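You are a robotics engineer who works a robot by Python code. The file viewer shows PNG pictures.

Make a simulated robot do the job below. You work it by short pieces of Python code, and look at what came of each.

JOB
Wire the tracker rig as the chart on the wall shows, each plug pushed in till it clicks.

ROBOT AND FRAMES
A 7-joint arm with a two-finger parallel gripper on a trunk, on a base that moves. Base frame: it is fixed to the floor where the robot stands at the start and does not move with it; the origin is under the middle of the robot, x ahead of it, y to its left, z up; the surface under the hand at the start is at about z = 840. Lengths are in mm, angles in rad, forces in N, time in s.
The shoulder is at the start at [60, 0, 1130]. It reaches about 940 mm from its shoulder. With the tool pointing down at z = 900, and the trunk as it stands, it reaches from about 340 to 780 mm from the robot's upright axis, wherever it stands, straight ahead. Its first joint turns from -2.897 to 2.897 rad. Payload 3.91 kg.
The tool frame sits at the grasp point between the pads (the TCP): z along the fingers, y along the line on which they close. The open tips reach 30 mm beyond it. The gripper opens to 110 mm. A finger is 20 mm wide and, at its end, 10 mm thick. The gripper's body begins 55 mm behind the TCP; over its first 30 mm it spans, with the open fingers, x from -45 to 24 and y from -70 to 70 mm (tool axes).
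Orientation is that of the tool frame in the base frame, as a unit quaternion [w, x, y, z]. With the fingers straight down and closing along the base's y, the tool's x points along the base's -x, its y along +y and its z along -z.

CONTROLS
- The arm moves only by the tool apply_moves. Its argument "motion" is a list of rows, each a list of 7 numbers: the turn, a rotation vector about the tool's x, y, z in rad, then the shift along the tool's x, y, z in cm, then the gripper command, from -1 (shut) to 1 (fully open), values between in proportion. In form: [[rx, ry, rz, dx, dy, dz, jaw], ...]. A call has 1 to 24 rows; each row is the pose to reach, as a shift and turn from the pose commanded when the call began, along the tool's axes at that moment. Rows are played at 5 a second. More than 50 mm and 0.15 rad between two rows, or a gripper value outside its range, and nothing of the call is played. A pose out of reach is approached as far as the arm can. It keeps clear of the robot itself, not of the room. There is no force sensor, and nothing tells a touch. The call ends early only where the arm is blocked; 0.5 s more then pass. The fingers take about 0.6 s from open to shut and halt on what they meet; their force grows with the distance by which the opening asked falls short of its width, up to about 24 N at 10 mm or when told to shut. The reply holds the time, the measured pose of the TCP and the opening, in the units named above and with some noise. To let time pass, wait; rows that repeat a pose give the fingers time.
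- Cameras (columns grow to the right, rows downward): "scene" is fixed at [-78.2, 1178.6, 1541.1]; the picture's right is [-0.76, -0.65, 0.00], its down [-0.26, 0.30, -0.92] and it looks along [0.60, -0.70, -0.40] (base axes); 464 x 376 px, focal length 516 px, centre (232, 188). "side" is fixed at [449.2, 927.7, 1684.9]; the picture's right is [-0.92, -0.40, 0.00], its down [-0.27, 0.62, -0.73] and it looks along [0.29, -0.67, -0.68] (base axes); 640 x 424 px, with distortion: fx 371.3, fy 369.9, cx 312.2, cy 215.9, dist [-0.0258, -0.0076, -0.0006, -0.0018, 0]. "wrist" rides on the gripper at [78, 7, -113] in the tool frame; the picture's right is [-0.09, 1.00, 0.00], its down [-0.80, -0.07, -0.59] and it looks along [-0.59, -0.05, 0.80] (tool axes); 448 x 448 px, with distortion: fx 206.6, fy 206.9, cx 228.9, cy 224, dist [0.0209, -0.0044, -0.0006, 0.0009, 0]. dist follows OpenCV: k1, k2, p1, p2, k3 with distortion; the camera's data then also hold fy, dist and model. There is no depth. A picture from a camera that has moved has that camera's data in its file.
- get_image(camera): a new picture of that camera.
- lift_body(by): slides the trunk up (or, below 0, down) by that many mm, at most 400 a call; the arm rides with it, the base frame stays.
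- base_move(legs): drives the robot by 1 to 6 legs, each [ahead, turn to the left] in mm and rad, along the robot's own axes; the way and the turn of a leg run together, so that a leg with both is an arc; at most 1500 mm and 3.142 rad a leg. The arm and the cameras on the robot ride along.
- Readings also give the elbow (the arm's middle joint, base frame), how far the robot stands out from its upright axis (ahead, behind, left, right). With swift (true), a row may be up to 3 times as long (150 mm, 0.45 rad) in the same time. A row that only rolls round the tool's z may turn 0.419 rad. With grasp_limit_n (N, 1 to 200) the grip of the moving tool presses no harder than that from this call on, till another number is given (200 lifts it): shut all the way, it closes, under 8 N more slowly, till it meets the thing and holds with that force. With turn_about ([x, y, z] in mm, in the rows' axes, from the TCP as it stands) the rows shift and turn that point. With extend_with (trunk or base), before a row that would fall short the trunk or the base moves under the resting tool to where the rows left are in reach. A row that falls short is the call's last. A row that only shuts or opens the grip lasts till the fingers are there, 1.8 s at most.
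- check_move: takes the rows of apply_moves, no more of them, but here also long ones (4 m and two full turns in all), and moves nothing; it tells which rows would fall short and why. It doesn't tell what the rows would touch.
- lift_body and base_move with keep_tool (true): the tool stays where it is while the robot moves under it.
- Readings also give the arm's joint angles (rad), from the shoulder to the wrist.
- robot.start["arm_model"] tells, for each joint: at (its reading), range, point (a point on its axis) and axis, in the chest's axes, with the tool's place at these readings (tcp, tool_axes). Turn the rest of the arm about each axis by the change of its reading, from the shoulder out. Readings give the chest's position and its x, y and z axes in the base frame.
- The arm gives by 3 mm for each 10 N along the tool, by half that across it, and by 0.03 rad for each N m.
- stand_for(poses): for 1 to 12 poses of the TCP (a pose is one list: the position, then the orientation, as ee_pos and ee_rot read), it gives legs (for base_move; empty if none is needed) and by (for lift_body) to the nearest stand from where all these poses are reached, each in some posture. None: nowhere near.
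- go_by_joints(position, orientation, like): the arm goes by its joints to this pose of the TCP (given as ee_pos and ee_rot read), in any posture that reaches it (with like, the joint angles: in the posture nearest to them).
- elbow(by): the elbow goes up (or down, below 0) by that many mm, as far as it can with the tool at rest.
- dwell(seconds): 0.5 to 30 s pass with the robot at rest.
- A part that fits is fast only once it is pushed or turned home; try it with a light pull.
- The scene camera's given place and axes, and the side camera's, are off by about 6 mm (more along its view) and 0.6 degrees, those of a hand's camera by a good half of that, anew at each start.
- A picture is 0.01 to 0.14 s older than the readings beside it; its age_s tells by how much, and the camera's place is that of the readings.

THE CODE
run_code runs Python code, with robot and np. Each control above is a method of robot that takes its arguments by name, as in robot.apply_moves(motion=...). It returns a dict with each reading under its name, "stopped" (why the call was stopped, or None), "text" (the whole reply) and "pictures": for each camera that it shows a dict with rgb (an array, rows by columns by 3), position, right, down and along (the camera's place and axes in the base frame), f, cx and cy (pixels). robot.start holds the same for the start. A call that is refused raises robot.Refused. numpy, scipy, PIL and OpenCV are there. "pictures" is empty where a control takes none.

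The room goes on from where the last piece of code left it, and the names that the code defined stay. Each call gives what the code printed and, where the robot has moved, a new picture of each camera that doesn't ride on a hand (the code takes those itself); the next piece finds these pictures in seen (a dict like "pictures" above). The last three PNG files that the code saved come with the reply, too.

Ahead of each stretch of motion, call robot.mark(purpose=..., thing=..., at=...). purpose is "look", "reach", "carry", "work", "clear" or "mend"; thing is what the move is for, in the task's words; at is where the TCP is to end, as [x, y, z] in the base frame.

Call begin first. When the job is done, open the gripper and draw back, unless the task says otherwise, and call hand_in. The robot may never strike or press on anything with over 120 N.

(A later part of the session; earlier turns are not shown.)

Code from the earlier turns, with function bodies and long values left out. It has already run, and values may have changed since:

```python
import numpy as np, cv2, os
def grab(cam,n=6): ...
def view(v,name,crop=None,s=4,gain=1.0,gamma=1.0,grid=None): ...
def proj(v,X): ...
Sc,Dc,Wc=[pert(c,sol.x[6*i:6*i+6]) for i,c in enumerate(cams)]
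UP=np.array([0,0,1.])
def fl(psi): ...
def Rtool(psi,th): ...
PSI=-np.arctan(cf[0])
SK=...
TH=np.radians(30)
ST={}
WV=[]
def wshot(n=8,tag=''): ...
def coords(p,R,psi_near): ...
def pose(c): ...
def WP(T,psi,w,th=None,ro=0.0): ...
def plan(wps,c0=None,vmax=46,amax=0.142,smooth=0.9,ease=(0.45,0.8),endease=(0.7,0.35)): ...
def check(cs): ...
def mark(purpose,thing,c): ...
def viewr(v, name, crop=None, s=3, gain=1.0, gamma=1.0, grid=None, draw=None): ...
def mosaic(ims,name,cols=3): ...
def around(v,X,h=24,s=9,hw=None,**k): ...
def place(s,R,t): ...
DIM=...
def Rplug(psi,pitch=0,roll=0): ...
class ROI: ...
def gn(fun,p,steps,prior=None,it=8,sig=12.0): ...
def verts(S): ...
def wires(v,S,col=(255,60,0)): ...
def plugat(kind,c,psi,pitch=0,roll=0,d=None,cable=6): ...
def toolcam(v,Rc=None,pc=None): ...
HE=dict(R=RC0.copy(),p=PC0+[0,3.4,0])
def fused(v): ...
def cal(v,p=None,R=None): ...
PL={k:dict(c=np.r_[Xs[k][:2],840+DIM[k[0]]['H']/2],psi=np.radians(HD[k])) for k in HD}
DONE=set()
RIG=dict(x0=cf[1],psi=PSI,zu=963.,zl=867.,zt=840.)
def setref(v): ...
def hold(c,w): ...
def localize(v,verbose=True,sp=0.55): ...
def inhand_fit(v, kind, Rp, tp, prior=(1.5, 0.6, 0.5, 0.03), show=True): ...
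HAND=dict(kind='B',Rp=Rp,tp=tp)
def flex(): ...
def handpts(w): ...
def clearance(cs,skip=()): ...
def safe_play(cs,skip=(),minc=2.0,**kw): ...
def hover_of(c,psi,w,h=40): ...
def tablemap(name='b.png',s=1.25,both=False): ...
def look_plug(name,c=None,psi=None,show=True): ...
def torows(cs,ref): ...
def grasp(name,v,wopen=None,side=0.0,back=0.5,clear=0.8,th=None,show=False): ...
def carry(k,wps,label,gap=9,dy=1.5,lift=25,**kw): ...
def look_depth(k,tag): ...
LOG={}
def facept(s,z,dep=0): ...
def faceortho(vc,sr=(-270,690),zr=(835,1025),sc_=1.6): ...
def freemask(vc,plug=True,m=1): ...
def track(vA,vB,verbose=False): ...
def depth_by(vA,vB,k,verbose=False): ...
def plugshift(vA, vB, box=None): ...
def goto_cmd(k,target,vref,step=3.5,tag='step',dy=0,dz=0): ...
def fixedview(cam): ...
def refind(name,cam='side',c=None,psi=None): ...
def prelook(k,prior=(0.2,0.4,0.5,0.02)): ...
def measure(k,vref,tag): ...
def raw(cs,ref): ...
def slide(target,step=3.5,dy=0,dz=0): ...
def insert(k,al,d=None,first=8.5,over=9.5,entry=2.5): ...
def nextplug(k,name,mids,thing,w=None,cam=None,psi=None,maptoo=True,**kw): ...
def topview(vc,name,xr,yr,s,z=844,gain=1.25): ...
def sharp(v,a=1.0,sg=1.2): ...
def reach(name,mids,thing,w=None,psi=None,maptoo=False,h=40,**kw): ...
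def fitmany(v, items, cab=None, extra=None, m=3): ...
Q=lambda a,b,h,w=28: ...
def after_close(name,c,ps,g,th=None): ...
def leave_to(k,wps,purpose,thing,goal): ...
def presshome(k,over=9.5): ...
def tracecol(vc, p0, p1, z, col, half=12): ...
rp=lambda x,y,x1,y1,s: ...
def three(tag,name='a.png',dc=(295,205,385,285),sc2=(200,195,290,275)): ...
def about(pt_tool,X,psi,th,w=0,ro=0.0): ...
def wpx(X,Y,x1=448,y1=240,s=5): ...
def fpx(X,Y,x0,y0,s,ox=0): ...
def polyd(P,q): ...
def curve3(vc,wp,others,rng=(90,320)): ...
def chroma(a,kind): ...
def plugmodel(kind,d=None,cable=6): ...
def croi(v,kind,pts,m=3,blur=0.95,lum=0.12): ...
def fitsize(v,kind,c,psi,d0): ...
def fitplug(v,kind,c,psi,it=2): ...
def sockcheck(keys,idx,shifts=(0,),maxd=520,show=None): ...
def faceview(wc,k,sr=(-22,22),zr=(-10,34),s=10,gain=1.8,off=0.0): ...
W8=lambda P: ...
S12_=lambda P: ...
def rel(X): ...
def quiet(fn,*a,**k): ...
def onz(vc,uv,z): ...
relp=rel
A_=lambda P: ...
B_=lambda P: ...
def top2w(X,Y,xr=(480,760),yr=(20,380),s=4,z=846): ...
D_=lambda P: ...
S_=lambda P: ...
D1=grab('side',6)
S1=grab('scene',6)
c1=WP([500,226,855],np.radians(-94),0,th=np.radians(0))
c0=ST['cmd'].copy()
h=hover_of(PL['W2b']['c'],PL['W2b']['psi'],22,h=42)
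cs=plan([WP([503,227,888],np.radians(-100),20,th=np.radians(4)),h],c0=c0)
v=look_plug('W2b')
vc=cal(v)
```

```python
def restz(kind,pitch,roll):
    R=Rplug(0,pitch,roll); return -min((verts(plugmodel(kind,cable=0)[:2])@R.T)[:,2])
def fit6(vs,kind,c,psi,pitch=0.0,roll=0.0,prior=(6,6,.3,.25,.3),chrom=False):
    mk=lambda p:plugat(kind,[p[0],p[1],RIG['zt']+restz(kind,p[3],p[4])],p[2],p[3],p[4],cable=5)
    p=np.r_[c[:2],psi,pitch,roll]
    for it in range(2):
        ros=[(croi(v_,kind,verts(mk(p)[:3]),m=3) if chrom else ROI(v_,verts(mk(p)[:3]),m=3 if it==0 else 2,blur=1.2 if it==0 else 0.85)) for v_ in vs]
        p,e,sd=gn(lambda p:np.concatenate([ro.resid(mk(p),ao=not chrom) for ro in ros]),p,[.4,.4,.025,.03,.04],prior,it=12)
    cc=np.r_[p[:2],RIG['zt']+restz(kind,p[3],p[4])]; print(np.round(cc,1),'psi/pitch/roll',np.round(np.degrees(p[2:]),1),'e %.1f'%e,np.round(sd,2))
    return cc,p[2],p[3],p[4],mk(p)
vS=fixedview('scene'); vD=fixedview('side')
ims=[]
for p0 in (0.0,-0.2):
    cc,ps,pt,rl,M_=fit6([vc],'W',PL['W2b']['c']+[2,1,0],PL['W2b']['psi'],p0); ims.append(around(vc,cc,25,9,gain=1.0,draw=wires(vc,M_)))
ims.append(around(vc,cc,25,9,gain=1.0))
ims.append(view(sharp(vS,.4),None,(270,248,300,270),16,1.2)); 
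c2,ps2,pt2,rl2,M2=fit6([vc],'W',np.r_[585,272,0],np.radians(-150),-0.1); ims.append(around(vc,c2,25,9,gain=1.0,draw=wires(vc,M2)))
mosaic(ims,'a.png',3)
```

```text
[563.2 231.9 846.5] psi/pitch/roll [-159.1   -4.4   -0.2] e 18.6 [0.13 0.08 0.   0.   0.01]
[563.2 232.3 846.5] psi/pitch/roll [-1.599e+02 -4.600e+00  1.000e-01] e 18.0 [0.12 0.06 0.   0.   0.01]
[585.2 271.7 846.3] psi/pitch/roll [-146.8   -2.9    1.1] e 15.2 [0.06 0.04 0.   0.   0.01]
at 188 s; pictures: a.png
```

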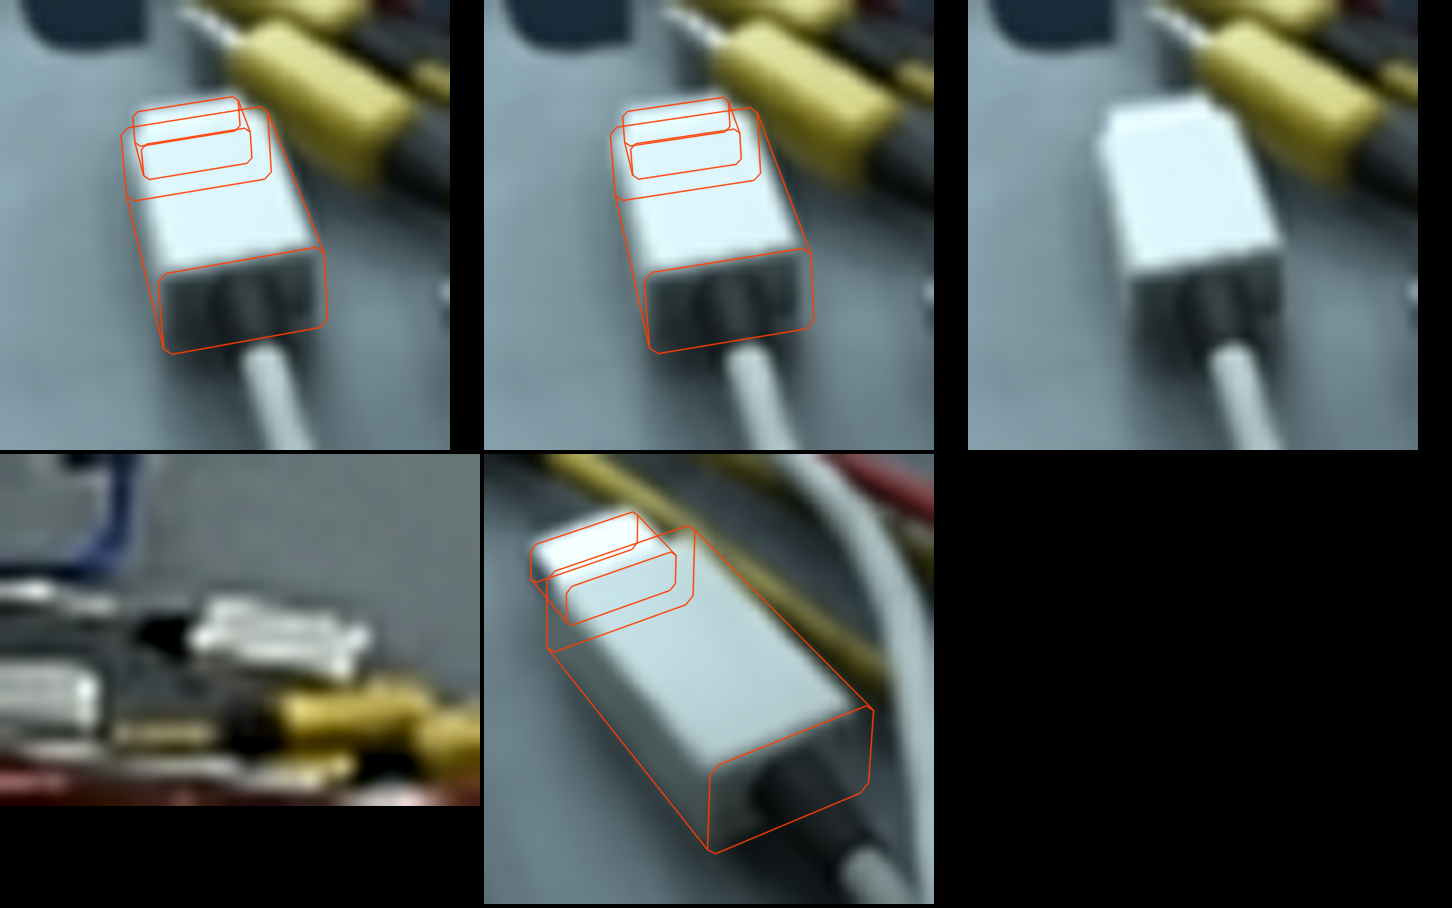

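```python
def took(name,c,ps,pitch,g,prior=(1.0,0.3,0.5,0.03),apply=True):
    kind=name[0]; d=DIM[kind]; PL.pop(name,None)
    v=wshot(12,'grasp '+name); v['obs']={}; pf,Rf=fused(v); pc,Rc=pose(g); P_=0.6*pf+0.4*pc
    co=coords(pf,Rf,ps); th=co[4]; tp=Rf.T@(c-P_); tp[1]=0
    Rp=Rtool(0,th-pitch).T
    HAND.update(kind=kind,Rp=Rp,tp=tp,name=name,v=v); print(' tp',np.round(tp,2),'tilt to plug %.1f'%np.degrees(th-pitch))
    R2,t2=inhand_fit(v,kind,Rp,tp,prior=prior); t2[1]=0
    if apply: HAND.update(Rp=R2,tp=t2)
    ST['p'],ST['R']=P_,Rf; tc=toolcam(v,HE['R'],HE['p'])
    mosaic([viewr(v,None,(170,140,280,250),6,1.3,0.9),viewr(v,None,(196,174,254,236),10,1.3,0.9,10),viewr(v,None,(196,174,254,236),10,1.3,0.9,10,draw=wires(tc,[place(s,HAND['Rp'],HAND['tp']) for s in plugmodel(kind)]))],'a.png',3)
    if not (d['W']-3.5<ST['w']<d['W']+1.5): raise RuntimeError('odd width')
    return v
print(np.round(Rtool(0,TH).T-HAND['Rp'],2))
c=np.r_[563.2,232.1,846.5]; ps=np.radians(-159.5); pt=np.radians(-4.5); fp,lp=fl(ps); th=np.radians(26); setref(WV[-1])
zg=RIG['zt']+10*np.sin(th)+0.8; b=np.r_[c[:2],zg]-1.5*fp
g=WP(b+6.5*lp,ps,22,th=th)
cs=plan([WP(b+1.5*lp+UP*18-2*fp,ps,22,th=th),WP(b+1.5*lp+UP*5.5,ps,22,th=th)],vmax=26,smooth=0.3,endease=(0.5,0.25))
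mark('reach',ST['thing'],g)
safe_play(cs+[WP(b+7.5*lp+UP*4,ps,22,th=th),g,g,hold(g,0)])
v=took('W2b',c+6.5*lp,ps,pt,g)
```

```text
[[-0.  0.  0.]
 [-0.  0.  0.]
 [-0.  0. -0.]]
 clearance {'table_f': (0.8, 7)}
t 189.8 tip [567.4 226.3 846.3] psi -159.3 th 26.2 roll 0.0 w 14.9 q [-0.16  0.6  -0.09  1.94 -0.12  1.04  2.87] stop: None
  rows 8 err [ 0.5 -0.2  0.3] [0.0037 0.0037 0.0005]
 tp [-2.04  0.   30.38] tilt to plug 30.7
 in hand d(along,across,up,pitch) [ 0.52  -0.236 -0.662 -0.002] sd [0.444 0.075 0.249 0.007] e 10.8
at 190 s; pictures: scene, side, a.png
```

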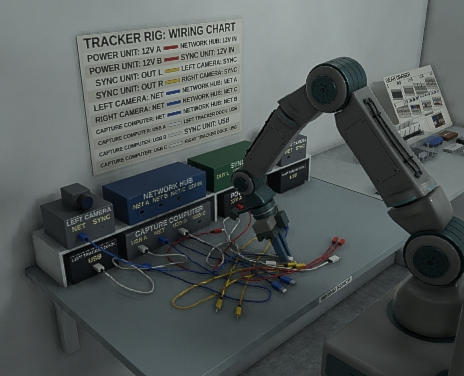

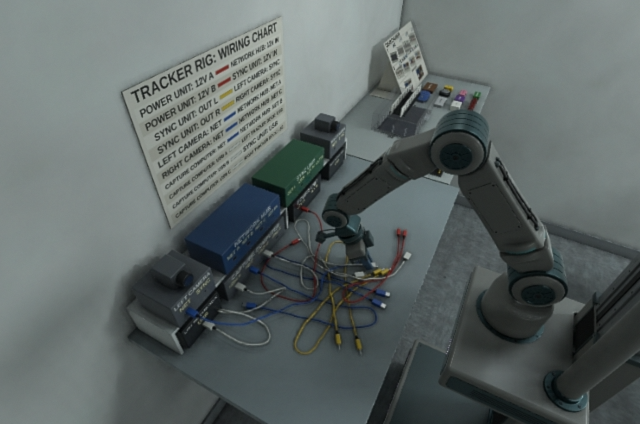

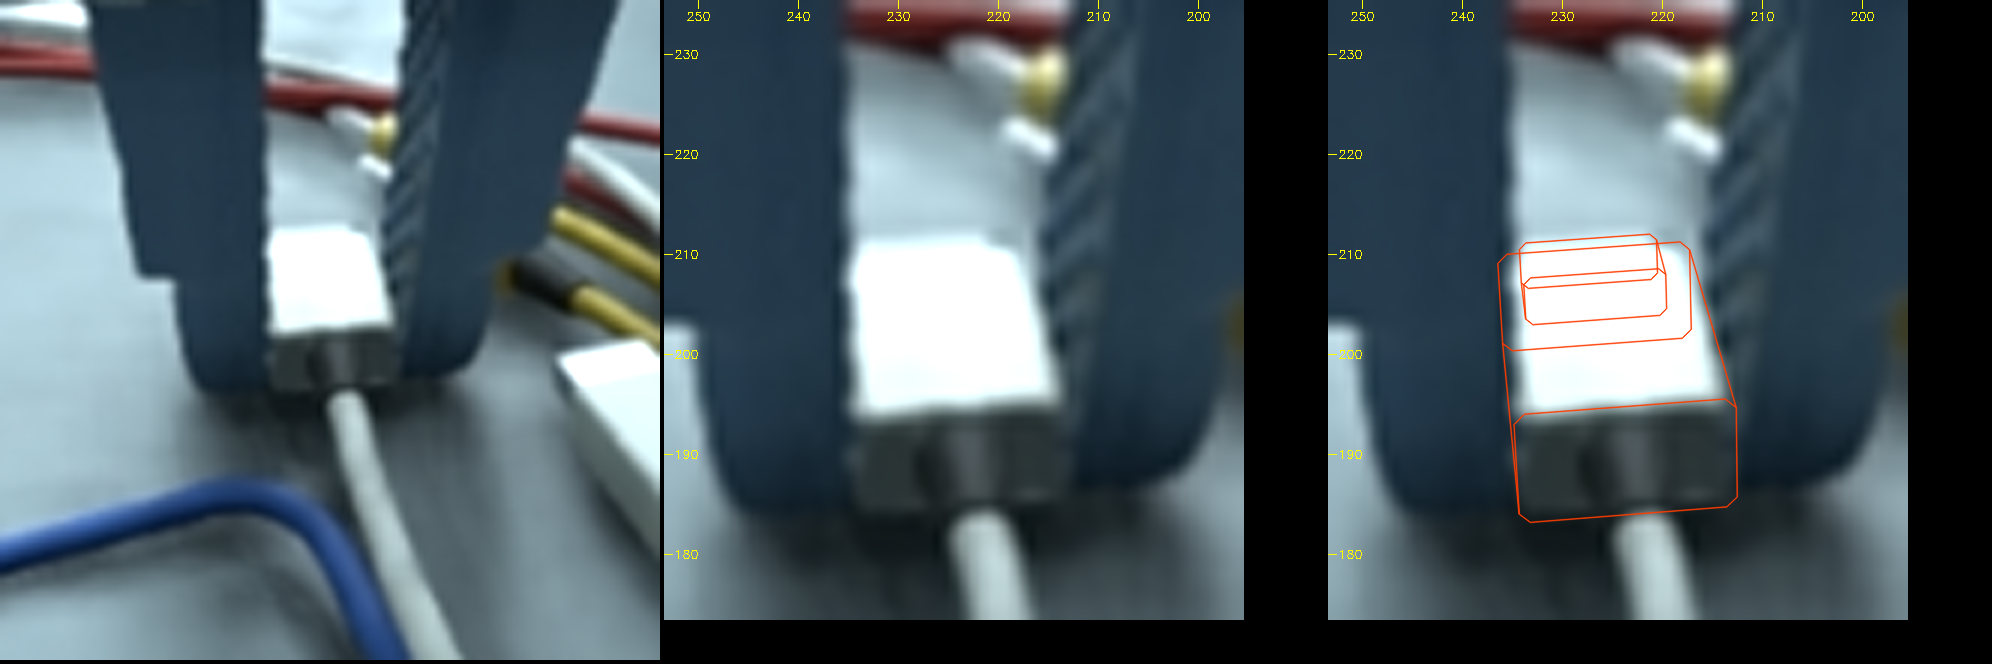

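```python
al=carry('CC',[WP([598,190,890],np.radians(-130),0,th=np.radians(24)),WP([670,165,905],np.radians(-75),0,th=np.radians(20)),WP([755,205,897],np.radians(-20),0,th=np.radians(26))],'white cable to CAPTURE COMPUTER USB C',lift=22)
tablemap(s=1.2)
```

```text
clearance {'table_f': (12.9, 0)}
t 194.8 tip [825.8 254.5 867.6] psi -4.9 th 30.5 roll 0.3 w 14.9 q [ 0.14  0.68  0.32  1.78 -0.94  0.29  0.92] stop: None
  rows 22 err [-0.7 -1.5  0.2] [-0.0028 -0.0044  0.0047]
pre CC | 
 plug d(along,across,up,pitch) [ 0.21  -0.143 -0.729 -0.008] socket d(y,z) [-0.14  0.42] sd [0.18 0.06 0.17 0.01 0.37 0.2 ] e 12.6
 socket-tip (ahead,left,up): map [ 9.39 -0.13 -0.1 ] picture [ 9.18 -0.12  1.22]
 elbow [452.0, 210.5, 1306.6]
at 195 s; pictures: scene, side, a.png, b.png
```

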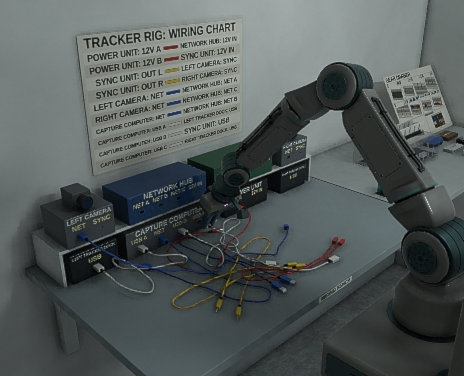

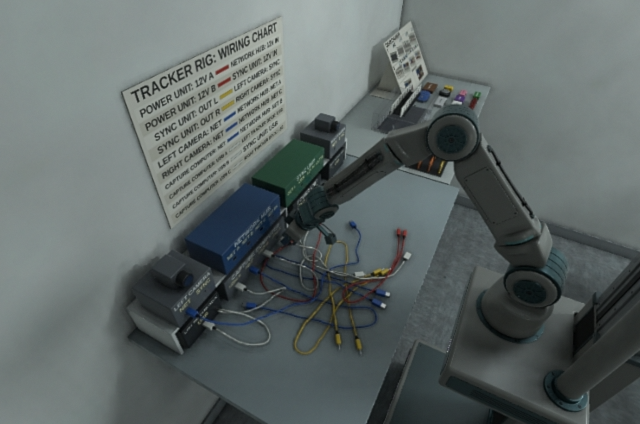

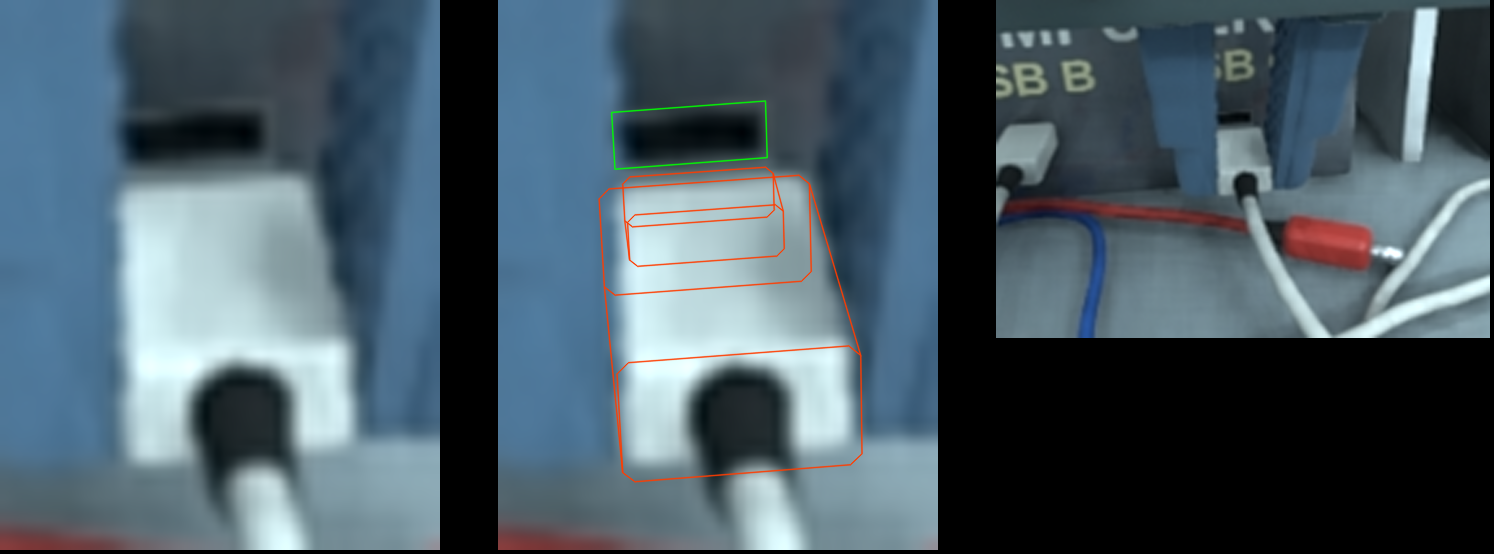

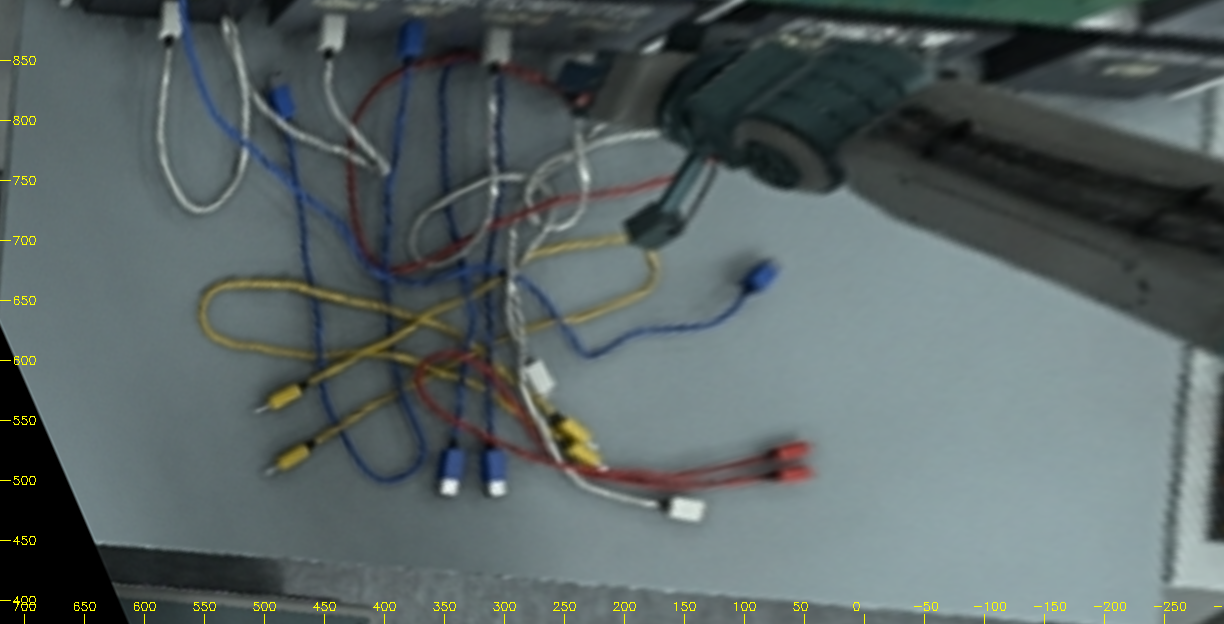

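```python
ok=insert('CC',al,d=(9.3,-0.1,0.35)); print(ok,{k:np.round([x[0][0],x[1][0],x[0][2]],1) for k,x in LOG.items()})
```

```text
correction [ 9.3  -0.1   0.35]
 in cmd 8.5 depth 4.60 (of 6.8) lag 3.9 left 0.29 up 0.24 | read [-4.1 -0.1  0.9] [-5. -4. -3.] plug px [-0.    0.08] 0.21 w 14.9 
 home cmd 15.8 depth 5.79 (of 6.8) lag 10.0 left 0.30 up 0.16 | read [-9.4  0.4  1.5] [ -5. -19.  -6.] plug px [0.   0.02] 0.2 w 14.9 
 pull cmd 3.9 depth 5.75 (of 6.8) lag -1.9 left 0.29 up 0.21 | read [ 2.4 -0.6 -0.4] [-5.  6. -4.] plug px [0.01 0.07] 0.2 w 14.9 
 OK
True {'LD': array([6.3, 5.6, 0.3]), 'CA': array([6.9, 6.8, 0.8]), 'LCnet': array([10.1,  9.9,  0.8]), 'CB': array([5. , 4.9, 1.2]), 'PA': array([6.5, 6.6, 0.5]), 'CC': array([5.8, 5.8, 0.2])}
at 199 s; pictures: scene, side, a.png
```

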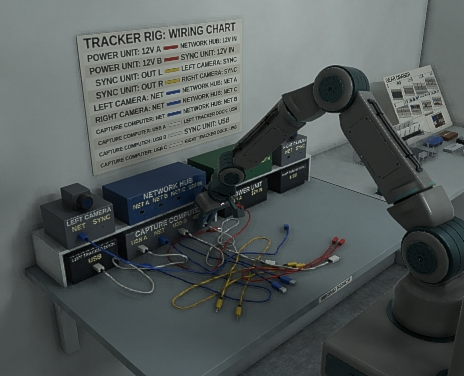

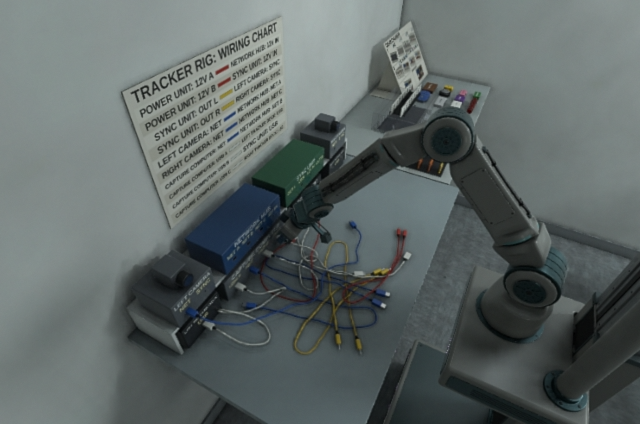

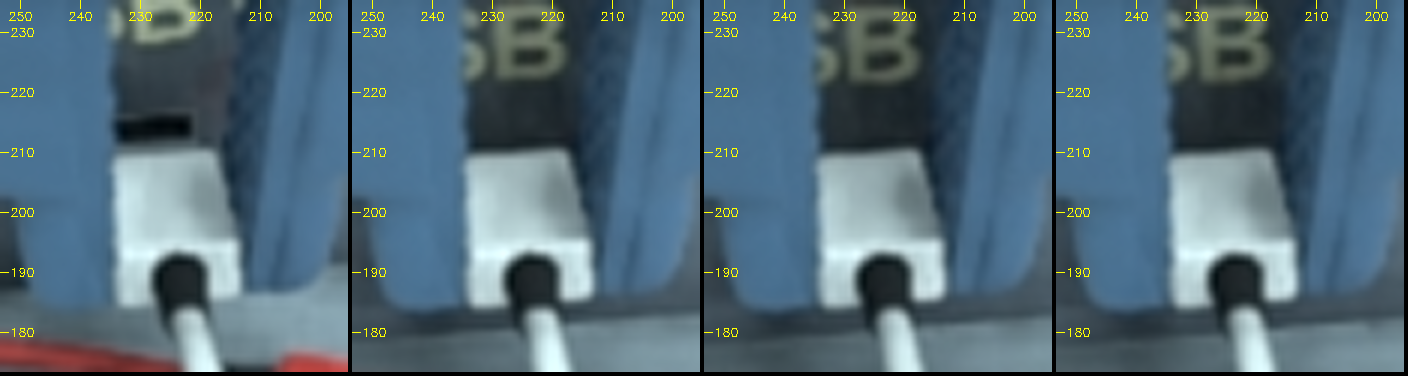

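```python
v=wshot(16,'at CC'); v['fit']=WV[-2]['fit']; vc=cal(v)
viewr(sharp(v,.7),'a.png',(0,20,448,260),s=4,gain=1.2,gamma=0.9,grid=20)
c,ps,e=fitplug(vc,'R',np.r_[803,232,RIG['zt']+5.25],np.radians(-115)); PL['R1a']=dict(c=c,psi=ps); print(c,np.degrees(ps),e)
f,l=fl(PSI)
mosaic([around(sharp(vc,.6),SK['PA']-f*15,30,10,gain=1.6),around(sharp(vc,.6),SK['PA']-f*15,30,10,gain=1.6,draw=wires(vc,plugat('R',SK['PA']-f*11.8,PSI))),around(vc,c,30,10,gain=1.2,draw=wires(vc,plugat('R',c,ps)))],'b.png',3)
```

```text
[815.12489235 233.58003386 846.05505958] -113.9355950589058 11.804334384603093
at 199 s; pictures: a.png, b.png
```

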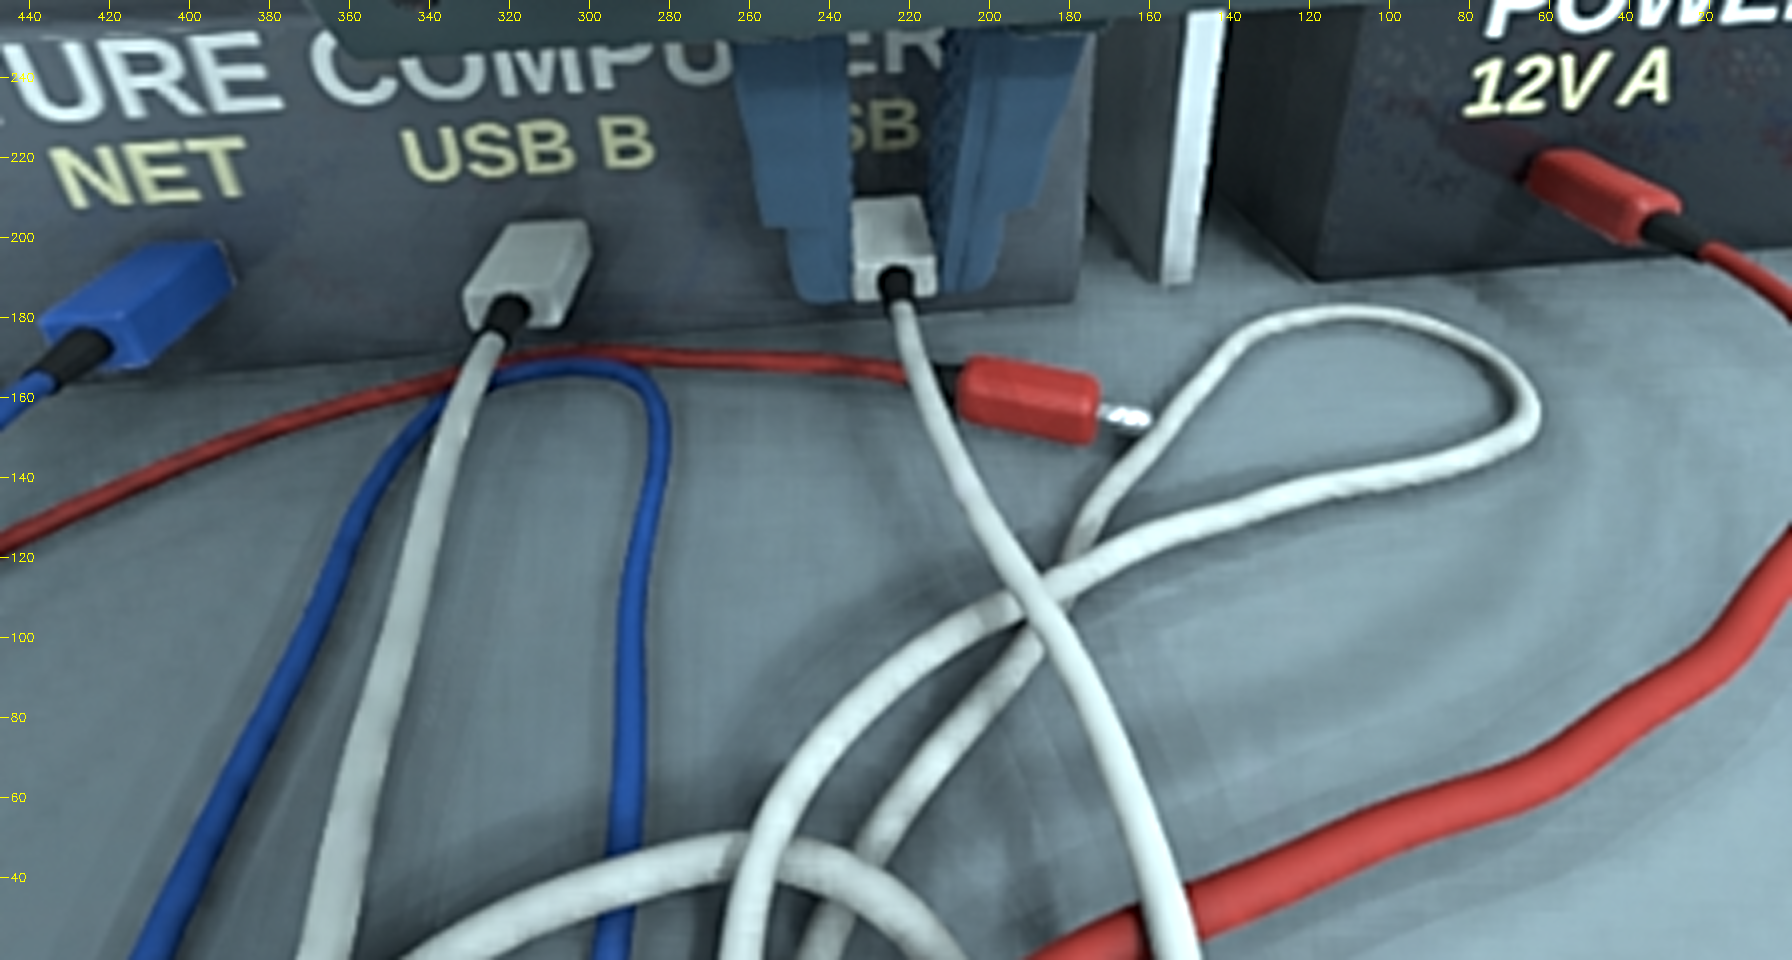

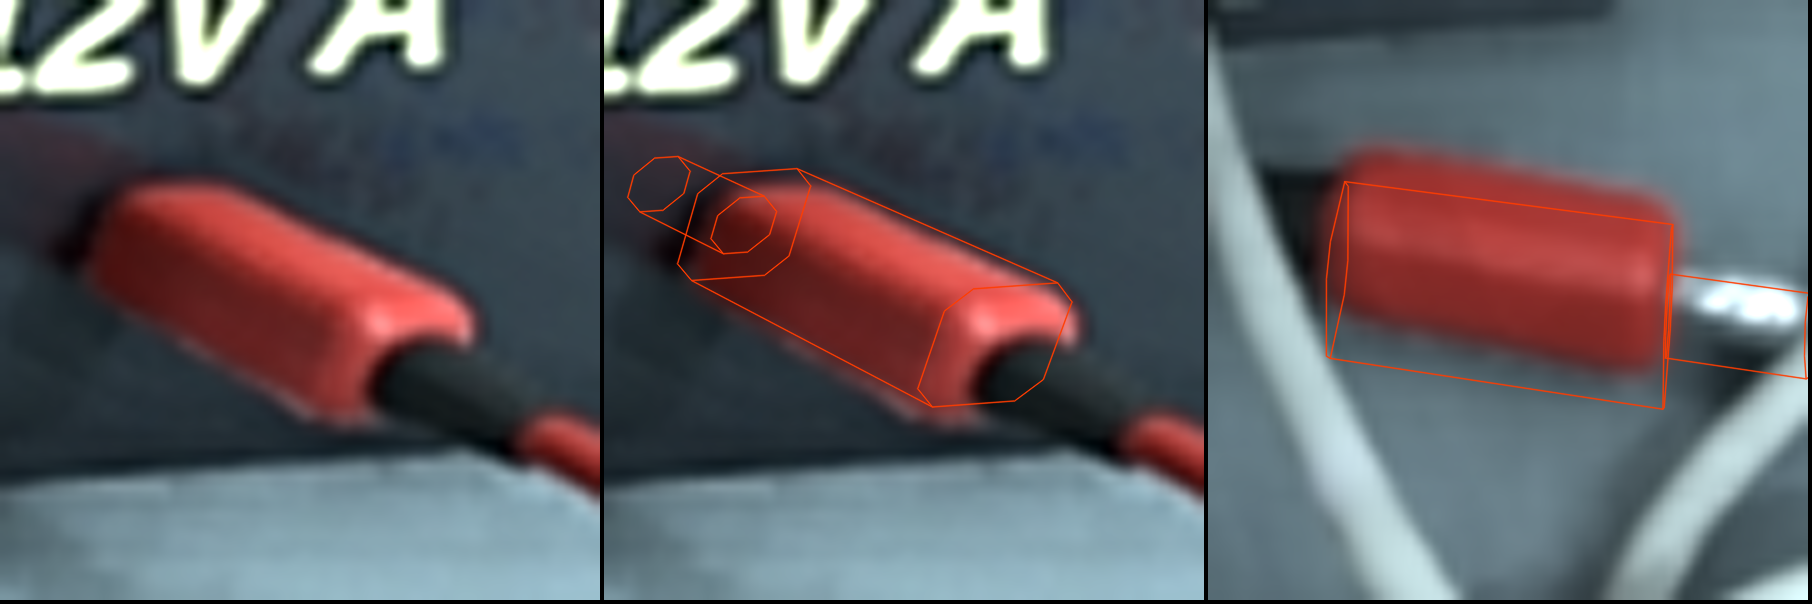

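```python
c,ps,e=fitplug(vc,'R',c,ps); c,ps,e=fitplug(vc,'R',c,ps); PL['R1a']=dict(c=c,psi=ps); print(c,np.degrees(ps),e)
DONE.add('CC')
def lowz(cw):
    p,R=pose(cw); H,nf=handpts(max(cw[6],10)); X=H@R.T+p; return X[:nf,2].min(),X[nf:][np.argmin(X[nf:,2])]
for hd in (-95,-102,-110):
  for th_ in (8,15,22):
    for ro_ in (20,25,30):
        g=WP(np.r_[c[:2],850],np.radians(hd),16,th=np.radians(th_),ro=np.radians(ro_)); g[2]+=RIG['zt']+0.8-lowz(g)[0]
        cl=clearance([g]); print(hd,th_,ro_,'z %.1f'%g[2],{k:x[0] for k,x in cl.items() if k!='table_f'},np.round(lowz(g)[1]))
```

```text
[818.59136995 232.17023197 846.05505958] -118.6776307872762 5.795008086648135
-95 8 20 z 848.5 {'rig': -2.0, 'CC': 4.0} [729. 276. 900.]
-95 8 25 z 850.0 {'rig': 6.9, 'CC': 6.2} [724. 276. 894.]
-95 8 30 z 851.5 {'rig': 15.9, 'CC': 5.0} [721. 276. 886.]
-95 15 20 z 849.6 {'rig': -3.7, 'CC': 3.0} [731. 285. 897.]
-95 15 25 z 851.1 {'rig': 4.7, 'CC': 6.0} [727. 286. 890.]
-95 15 30 z 852.5 {'rig': 13.4, 'CC': 5.1} [724. 286. 883.]
-95 22 20 z 850.8 {'rig': -5.8, 'CC': 2.2} [734. 294. 892.]
-95 22 25 z 852.2 {'rig': 2.1, 'CC': 5.3} [731. 294. 886.]
-95 22 30 z 853.5 {'rig': 10.4, 'CC': 5.4} [728. 294. 879.]
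-102 8 20 z 848.5 {'rig': -6.0, 'CC': 5.6} [735. 286. 900.]
-102 8 25 z 850.0 {'rig': 2.8, 'CC': 7.6} [731. 287. 894.]
-102 8 30 z 851.5 {'rig': 11.8, 'CC': 7.1} [727. 288. 886.]
-102 15 20 z 849.6 {'rig': -8.9, 'CC': 3.6} [738. 295. 897.]
-102 15 25 z 851.1 {'rig': -0.5, 'CC': 6.3} [735. 296. 890.]
-102 15 30 z 852.5 {'rig': 8.1, 'CC': 7.3} [732. 297. 883.]
-102 22 20 z 850.8 {'rig': -12.1, 'CC': 2.2} [742. 304. 892.]
-102 22 25 z 852.2 {'rig': -4.2, 'CC': 5.3} [739. 304. 886.]
-102 22 30 z 853.5 {'rig': 4.0, 'CC': 7.6} [736. 305. 879.]
-110 8 20 z 848.5 {'rig': -9.8, 'CC': 8.0} [743. 298. 900.]
-110 8 25 z 850.0 {'rig': -1.3, 'CC': 9.2} [739. 299. 894.]
-110 8 30 z 851.5 {'rig': 7.4, 'CC': 9.6} [736. 300. 886.]
-110 15 20 z 849.6 {'rig': -14.0, 'CC': 5.9} [748. 306. 897.]
-110 15 25 z 851.1 {'rig': -5.8, 'CC': 7.5} [744. 307. 890.]
-110 15 30 z 852.5 {'rig': 2.5, 'CC': 9.5} [741. 308. 883.]
-110 22 20 z 850.8 {'rig': -18.3, 'CC': 3.9} [753. 314. 892.]
-110 22 25 z 852.2 {'rig': -10.7, 'CC': 5.9} [750. 315. 886.]
-110 22 30 z 853.5 {'rig': -2.7, 'CC': 8.3} [747. 316. 879.]
at 199 s; pictures: none, as the robot has not moved
```

```python
DONE.discard('CC')
wh=[w for w in WV if w['tag']=='hover W2b'][-1]
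viewr(sharp(wh,.8),'a.png',(160,170,400,250),s=8,gain=1.2,gamma=0.9,grid=20)
D1=grab('side',10); S1=grab('scene',10)
mosaic([view(sharp(D1,0.7),None,(360,222,420,292),13,1.3,1,grid=10),view(sharp(S1,0.4),None,(275,225,350,290),14,1.4,1,grid=10)],'b.png',2)
```

```text
at 199 s; pictures: a.png
```

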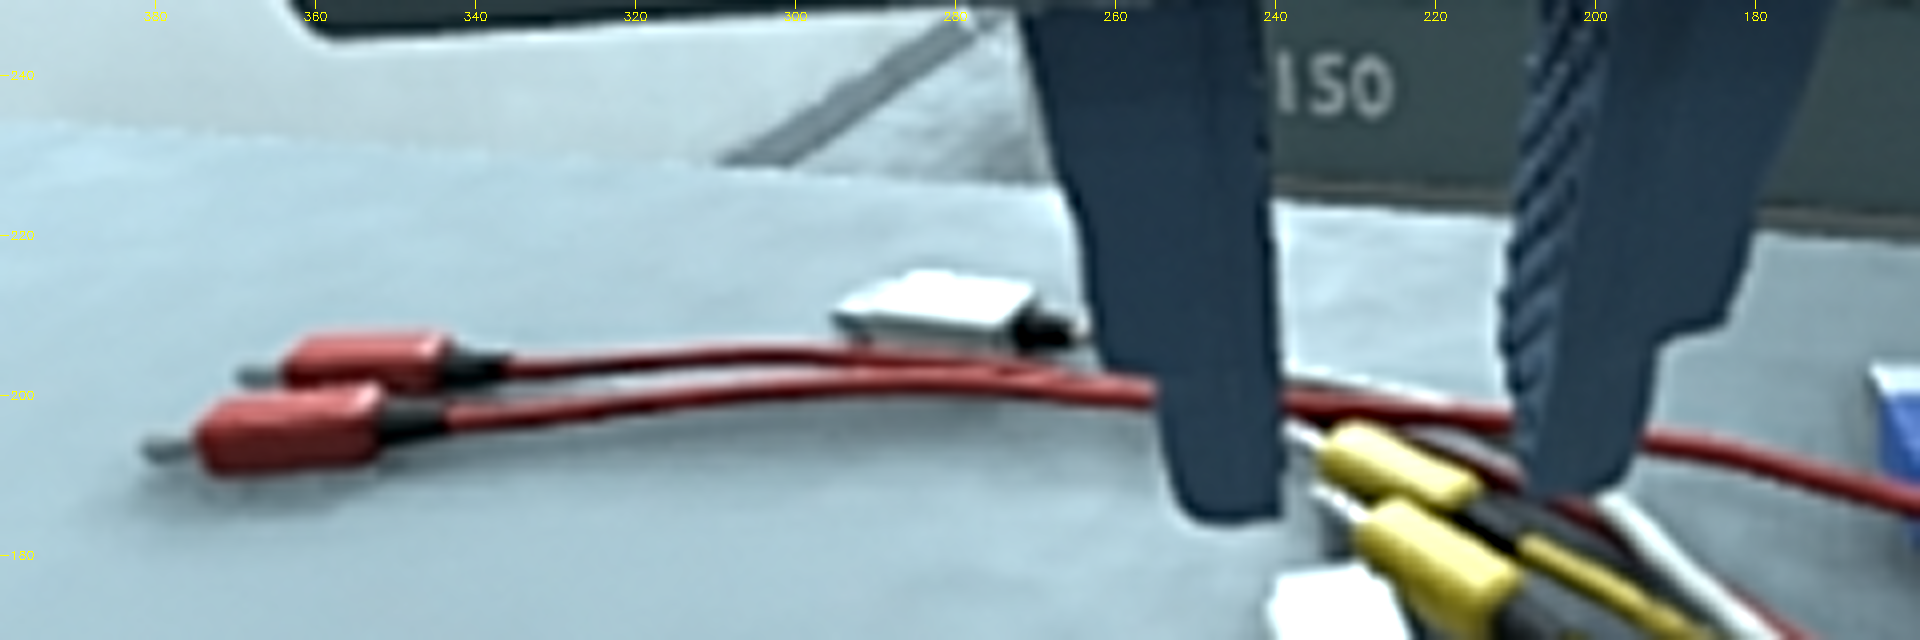

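```python
PL['R2a']=dict(c=np.r_[527,52,846],psi=np.radians(-78)); PL['R2b']=dict(c=np.r_[507,52,846],psi=np.radians(-88))
PL['W2a']=dict(c=np.r_[586,272,845.5],psi=np.radians(-147)); fp,lp=fl(PL['W2a']['psi'])
h=WP(np.r_[586,272,885]-16*fp-24*lp,PL['W2a']['psi'],3,th=np.radians(10))
leave_to('CC',[WP([760,255,930],np.radians(-35),20,th=np.radians(20)),WP([640,295,915],np.radians(-120),10,th=np.radians(12)),h],'reach','white cable plug for RIGHT TRACKER DOCK',WP(PL['W2a']['c'],PL['W2a']['psi'],22))
v=wshot(12,'hover W2a'); v['obs']={}; localize(v); vc=cal(v)
viewr(sharp(v,.7),'a.png',(150,70,330,250),s=6,gain=1.1,gamma=0.9,grid=20)
D1=grab('side',8); S1=grab('scene',8)
mosaic([view(sharp(D1,0.7),None,(325,250,395,300),13,1.3,1,grid=10),view(sharp(S1,0.4),None,(240,240,310,290),13,1.4,1,grid=10)],'b.png',2)
```

```text
clearance {'rig': (14.1, 0)} every row is in reach
t 199.4 tip [841.2 253.  867.3] psi -5.1 th 31.1 roll -0.3 w 30.1 q [ 0.14  0.7   0.32  1.72 -0.92  0.3   0.89] stop: None
  rows 2 err [-0.  -0.3 -0.5] [-0.0054  0.0061 -0.0044]
t 203.9 tip [588.3 301.7 883.7] psi -147.2 th 10.1 roll 0.0 w 2.9 q [-0.21  0.41  0.04  2.05 -0.12  0.85  2.81] stop: None
  rows 20 err [ 2.   0.8 -1.3] [-0.0041  0.0009  0.0006]
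at 204 s; pictures: scene, side, a.png, b.png
```

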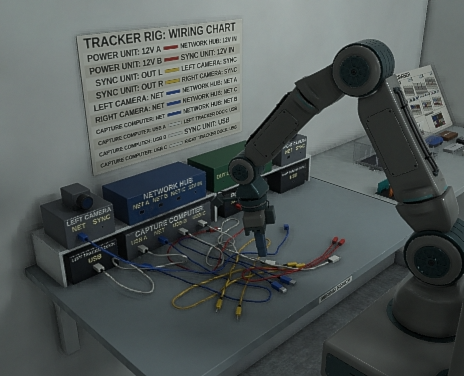

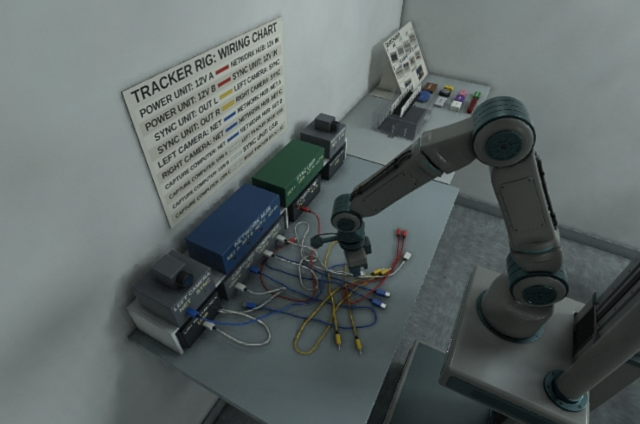

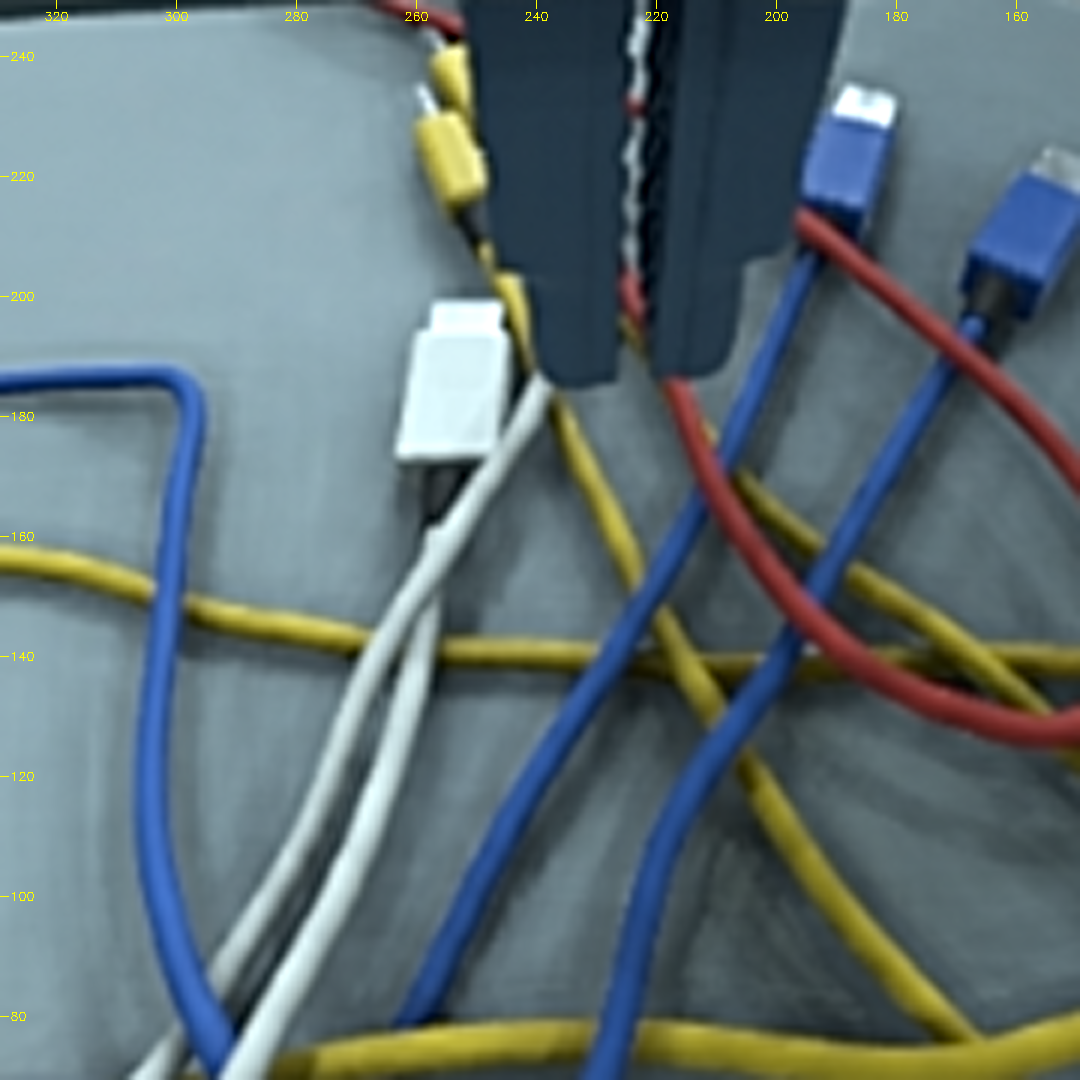

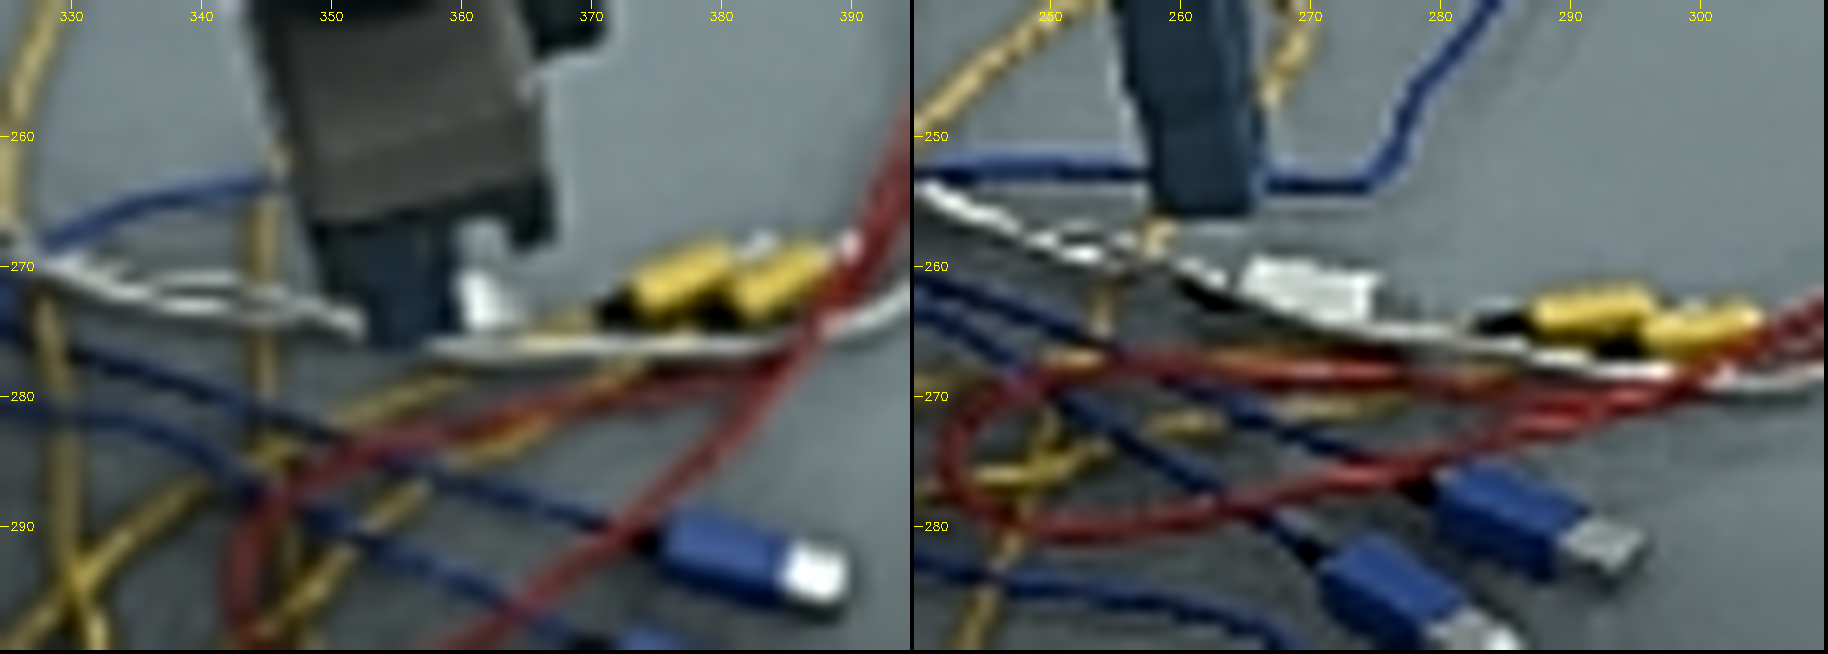

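```python
cc,ps,pt,rl,M_=fit6([vc],'W',np.r_[586,272,0],np.radians(-147),-0.03); c=cc; fp,lp=fl(ps)
A_=lambda P:[wpx(*p,330,250,6) for p in P]; S_=lambda P:[fpx(*p,240,240,13,914) for p in P]
wc2=cal(wh)
def t2(X,Y): return proj(wc2,np.array([680-Y/4,370-X/4,846]))
W3s=S_([(1020,238),(1080,240),(1160,262),(1230,288),(1300,322),(1400,338),(1500,352),(1600,370)])
print('W3'); P3=quiet(curve3,vc,A_([(300,850),(365,680),(420,585),(460,520),(500,460),(540,395)]),[(Sc,W3s)],rng=(120,230)); relp(P3)
print('W3 from the earlier hover'); P3b=quiet(curve3,wc2,[t2(*p) for p in [(316,160),(320,260),(318,350),(320,430),(335,480),(370,530),(420,605)]],[(Sc,W3s)],rng=(100,260)); relp(P3b)
print('R2near'); relp(quiet(curve3,vc,A_([(630,295),(680,390),(720,490),(790,595)]),[(Sc,S_([(960,420),(1040,378),(1140,362),(1260,368),(1400,378),(1540,388)]))],rng=(120,230)))
print('Y2a cord'); relp([onz(vc,u,843.5) for u in A_([(490,260),(520,330),(565,430),(610,515)])])
print('B2a'); relp([onz(vc,u,848) for u in A_([(740,430),(680,545),(620,645)])])
```

```text
[589.1 271.6 846.8] psi/pitch/roll [-152.8   -5.4   -0.9] e 29.6 [0.08 0.1  0.   0.01 0.01]
W3
   along -62 right -15 z 840
   along -43 right -9 z 846
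   along -31 right -3 z 848
   along -21 right 2 z 848
   along -11 right 7 z 849
   along 1 right 13 z 847
W3 from the earlier hover
   along -54 right -6 z 847
   along -35 right 2 z 851
   along -17 right 11 z 853
   along 1 right 20 z 852
   along 13 right 22 z 852
   along 28 right 21 z 851
   along 53 right 20 z 849
R2near
   along 23 right 27 z 846
   along 0 right 35 z 850
   along -18 right 40 z 852
   along -35 right 48 z 852
Y2a cord
   along 34 right 2 z 844
   along 18 right 8 z 844
   along -2 right 17 z 844
   along -17 right 24 z 844
B2a
   along -5 right 44 z 848
   along -25 right 34 z 848
   along -39 right 25 z 848
at 204 s; pictures: none, as the robot has not moved
```

```python
ST['thing']='white cord lying across the last white plug'
c0=ST['cmd'].copy(); h=WP([567,284,876],np.radians(-153),11,th=np.radians(6))
mark('mend',ST['thing'],WP([564,283,850],np.radians(-153),11))
safe_play(plan([h],c0=c0),ref=pose(c0))
v=wshot(12,'hover W3 strand'); v['obs']={}; localize(v); vB=cal(v)
viewr(sharp(v,.7),'a.png',(180,110,280,240),s=8,gain=1.1,gamma=0.9,grid=10)
D1=grab('side',8); S1=grab('scene',8)
mosaic([view(sharp(D1,0.7),None,(325,250,395,300),13,1.3,1,grid=10),view(sharp(S1,0.4),None,(240,240,310,290),13,1.4,1,grid=10)],'b.png',2)
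```

```text
clearance {}
t 205.0 tip [567.1 284.9 875. ] psi -153.2 th 5.9 roll 0.0 w 13.6 q [-0.16  0.36  0.02  2.17 -0.06  0.71  2.82] stop: None
  rows 3 err [ 0.1  0.9 -1. ] [-0.0041 -0.0018  0.0002]
at 205 s; pictures: scene, side, a.png, b.png
```

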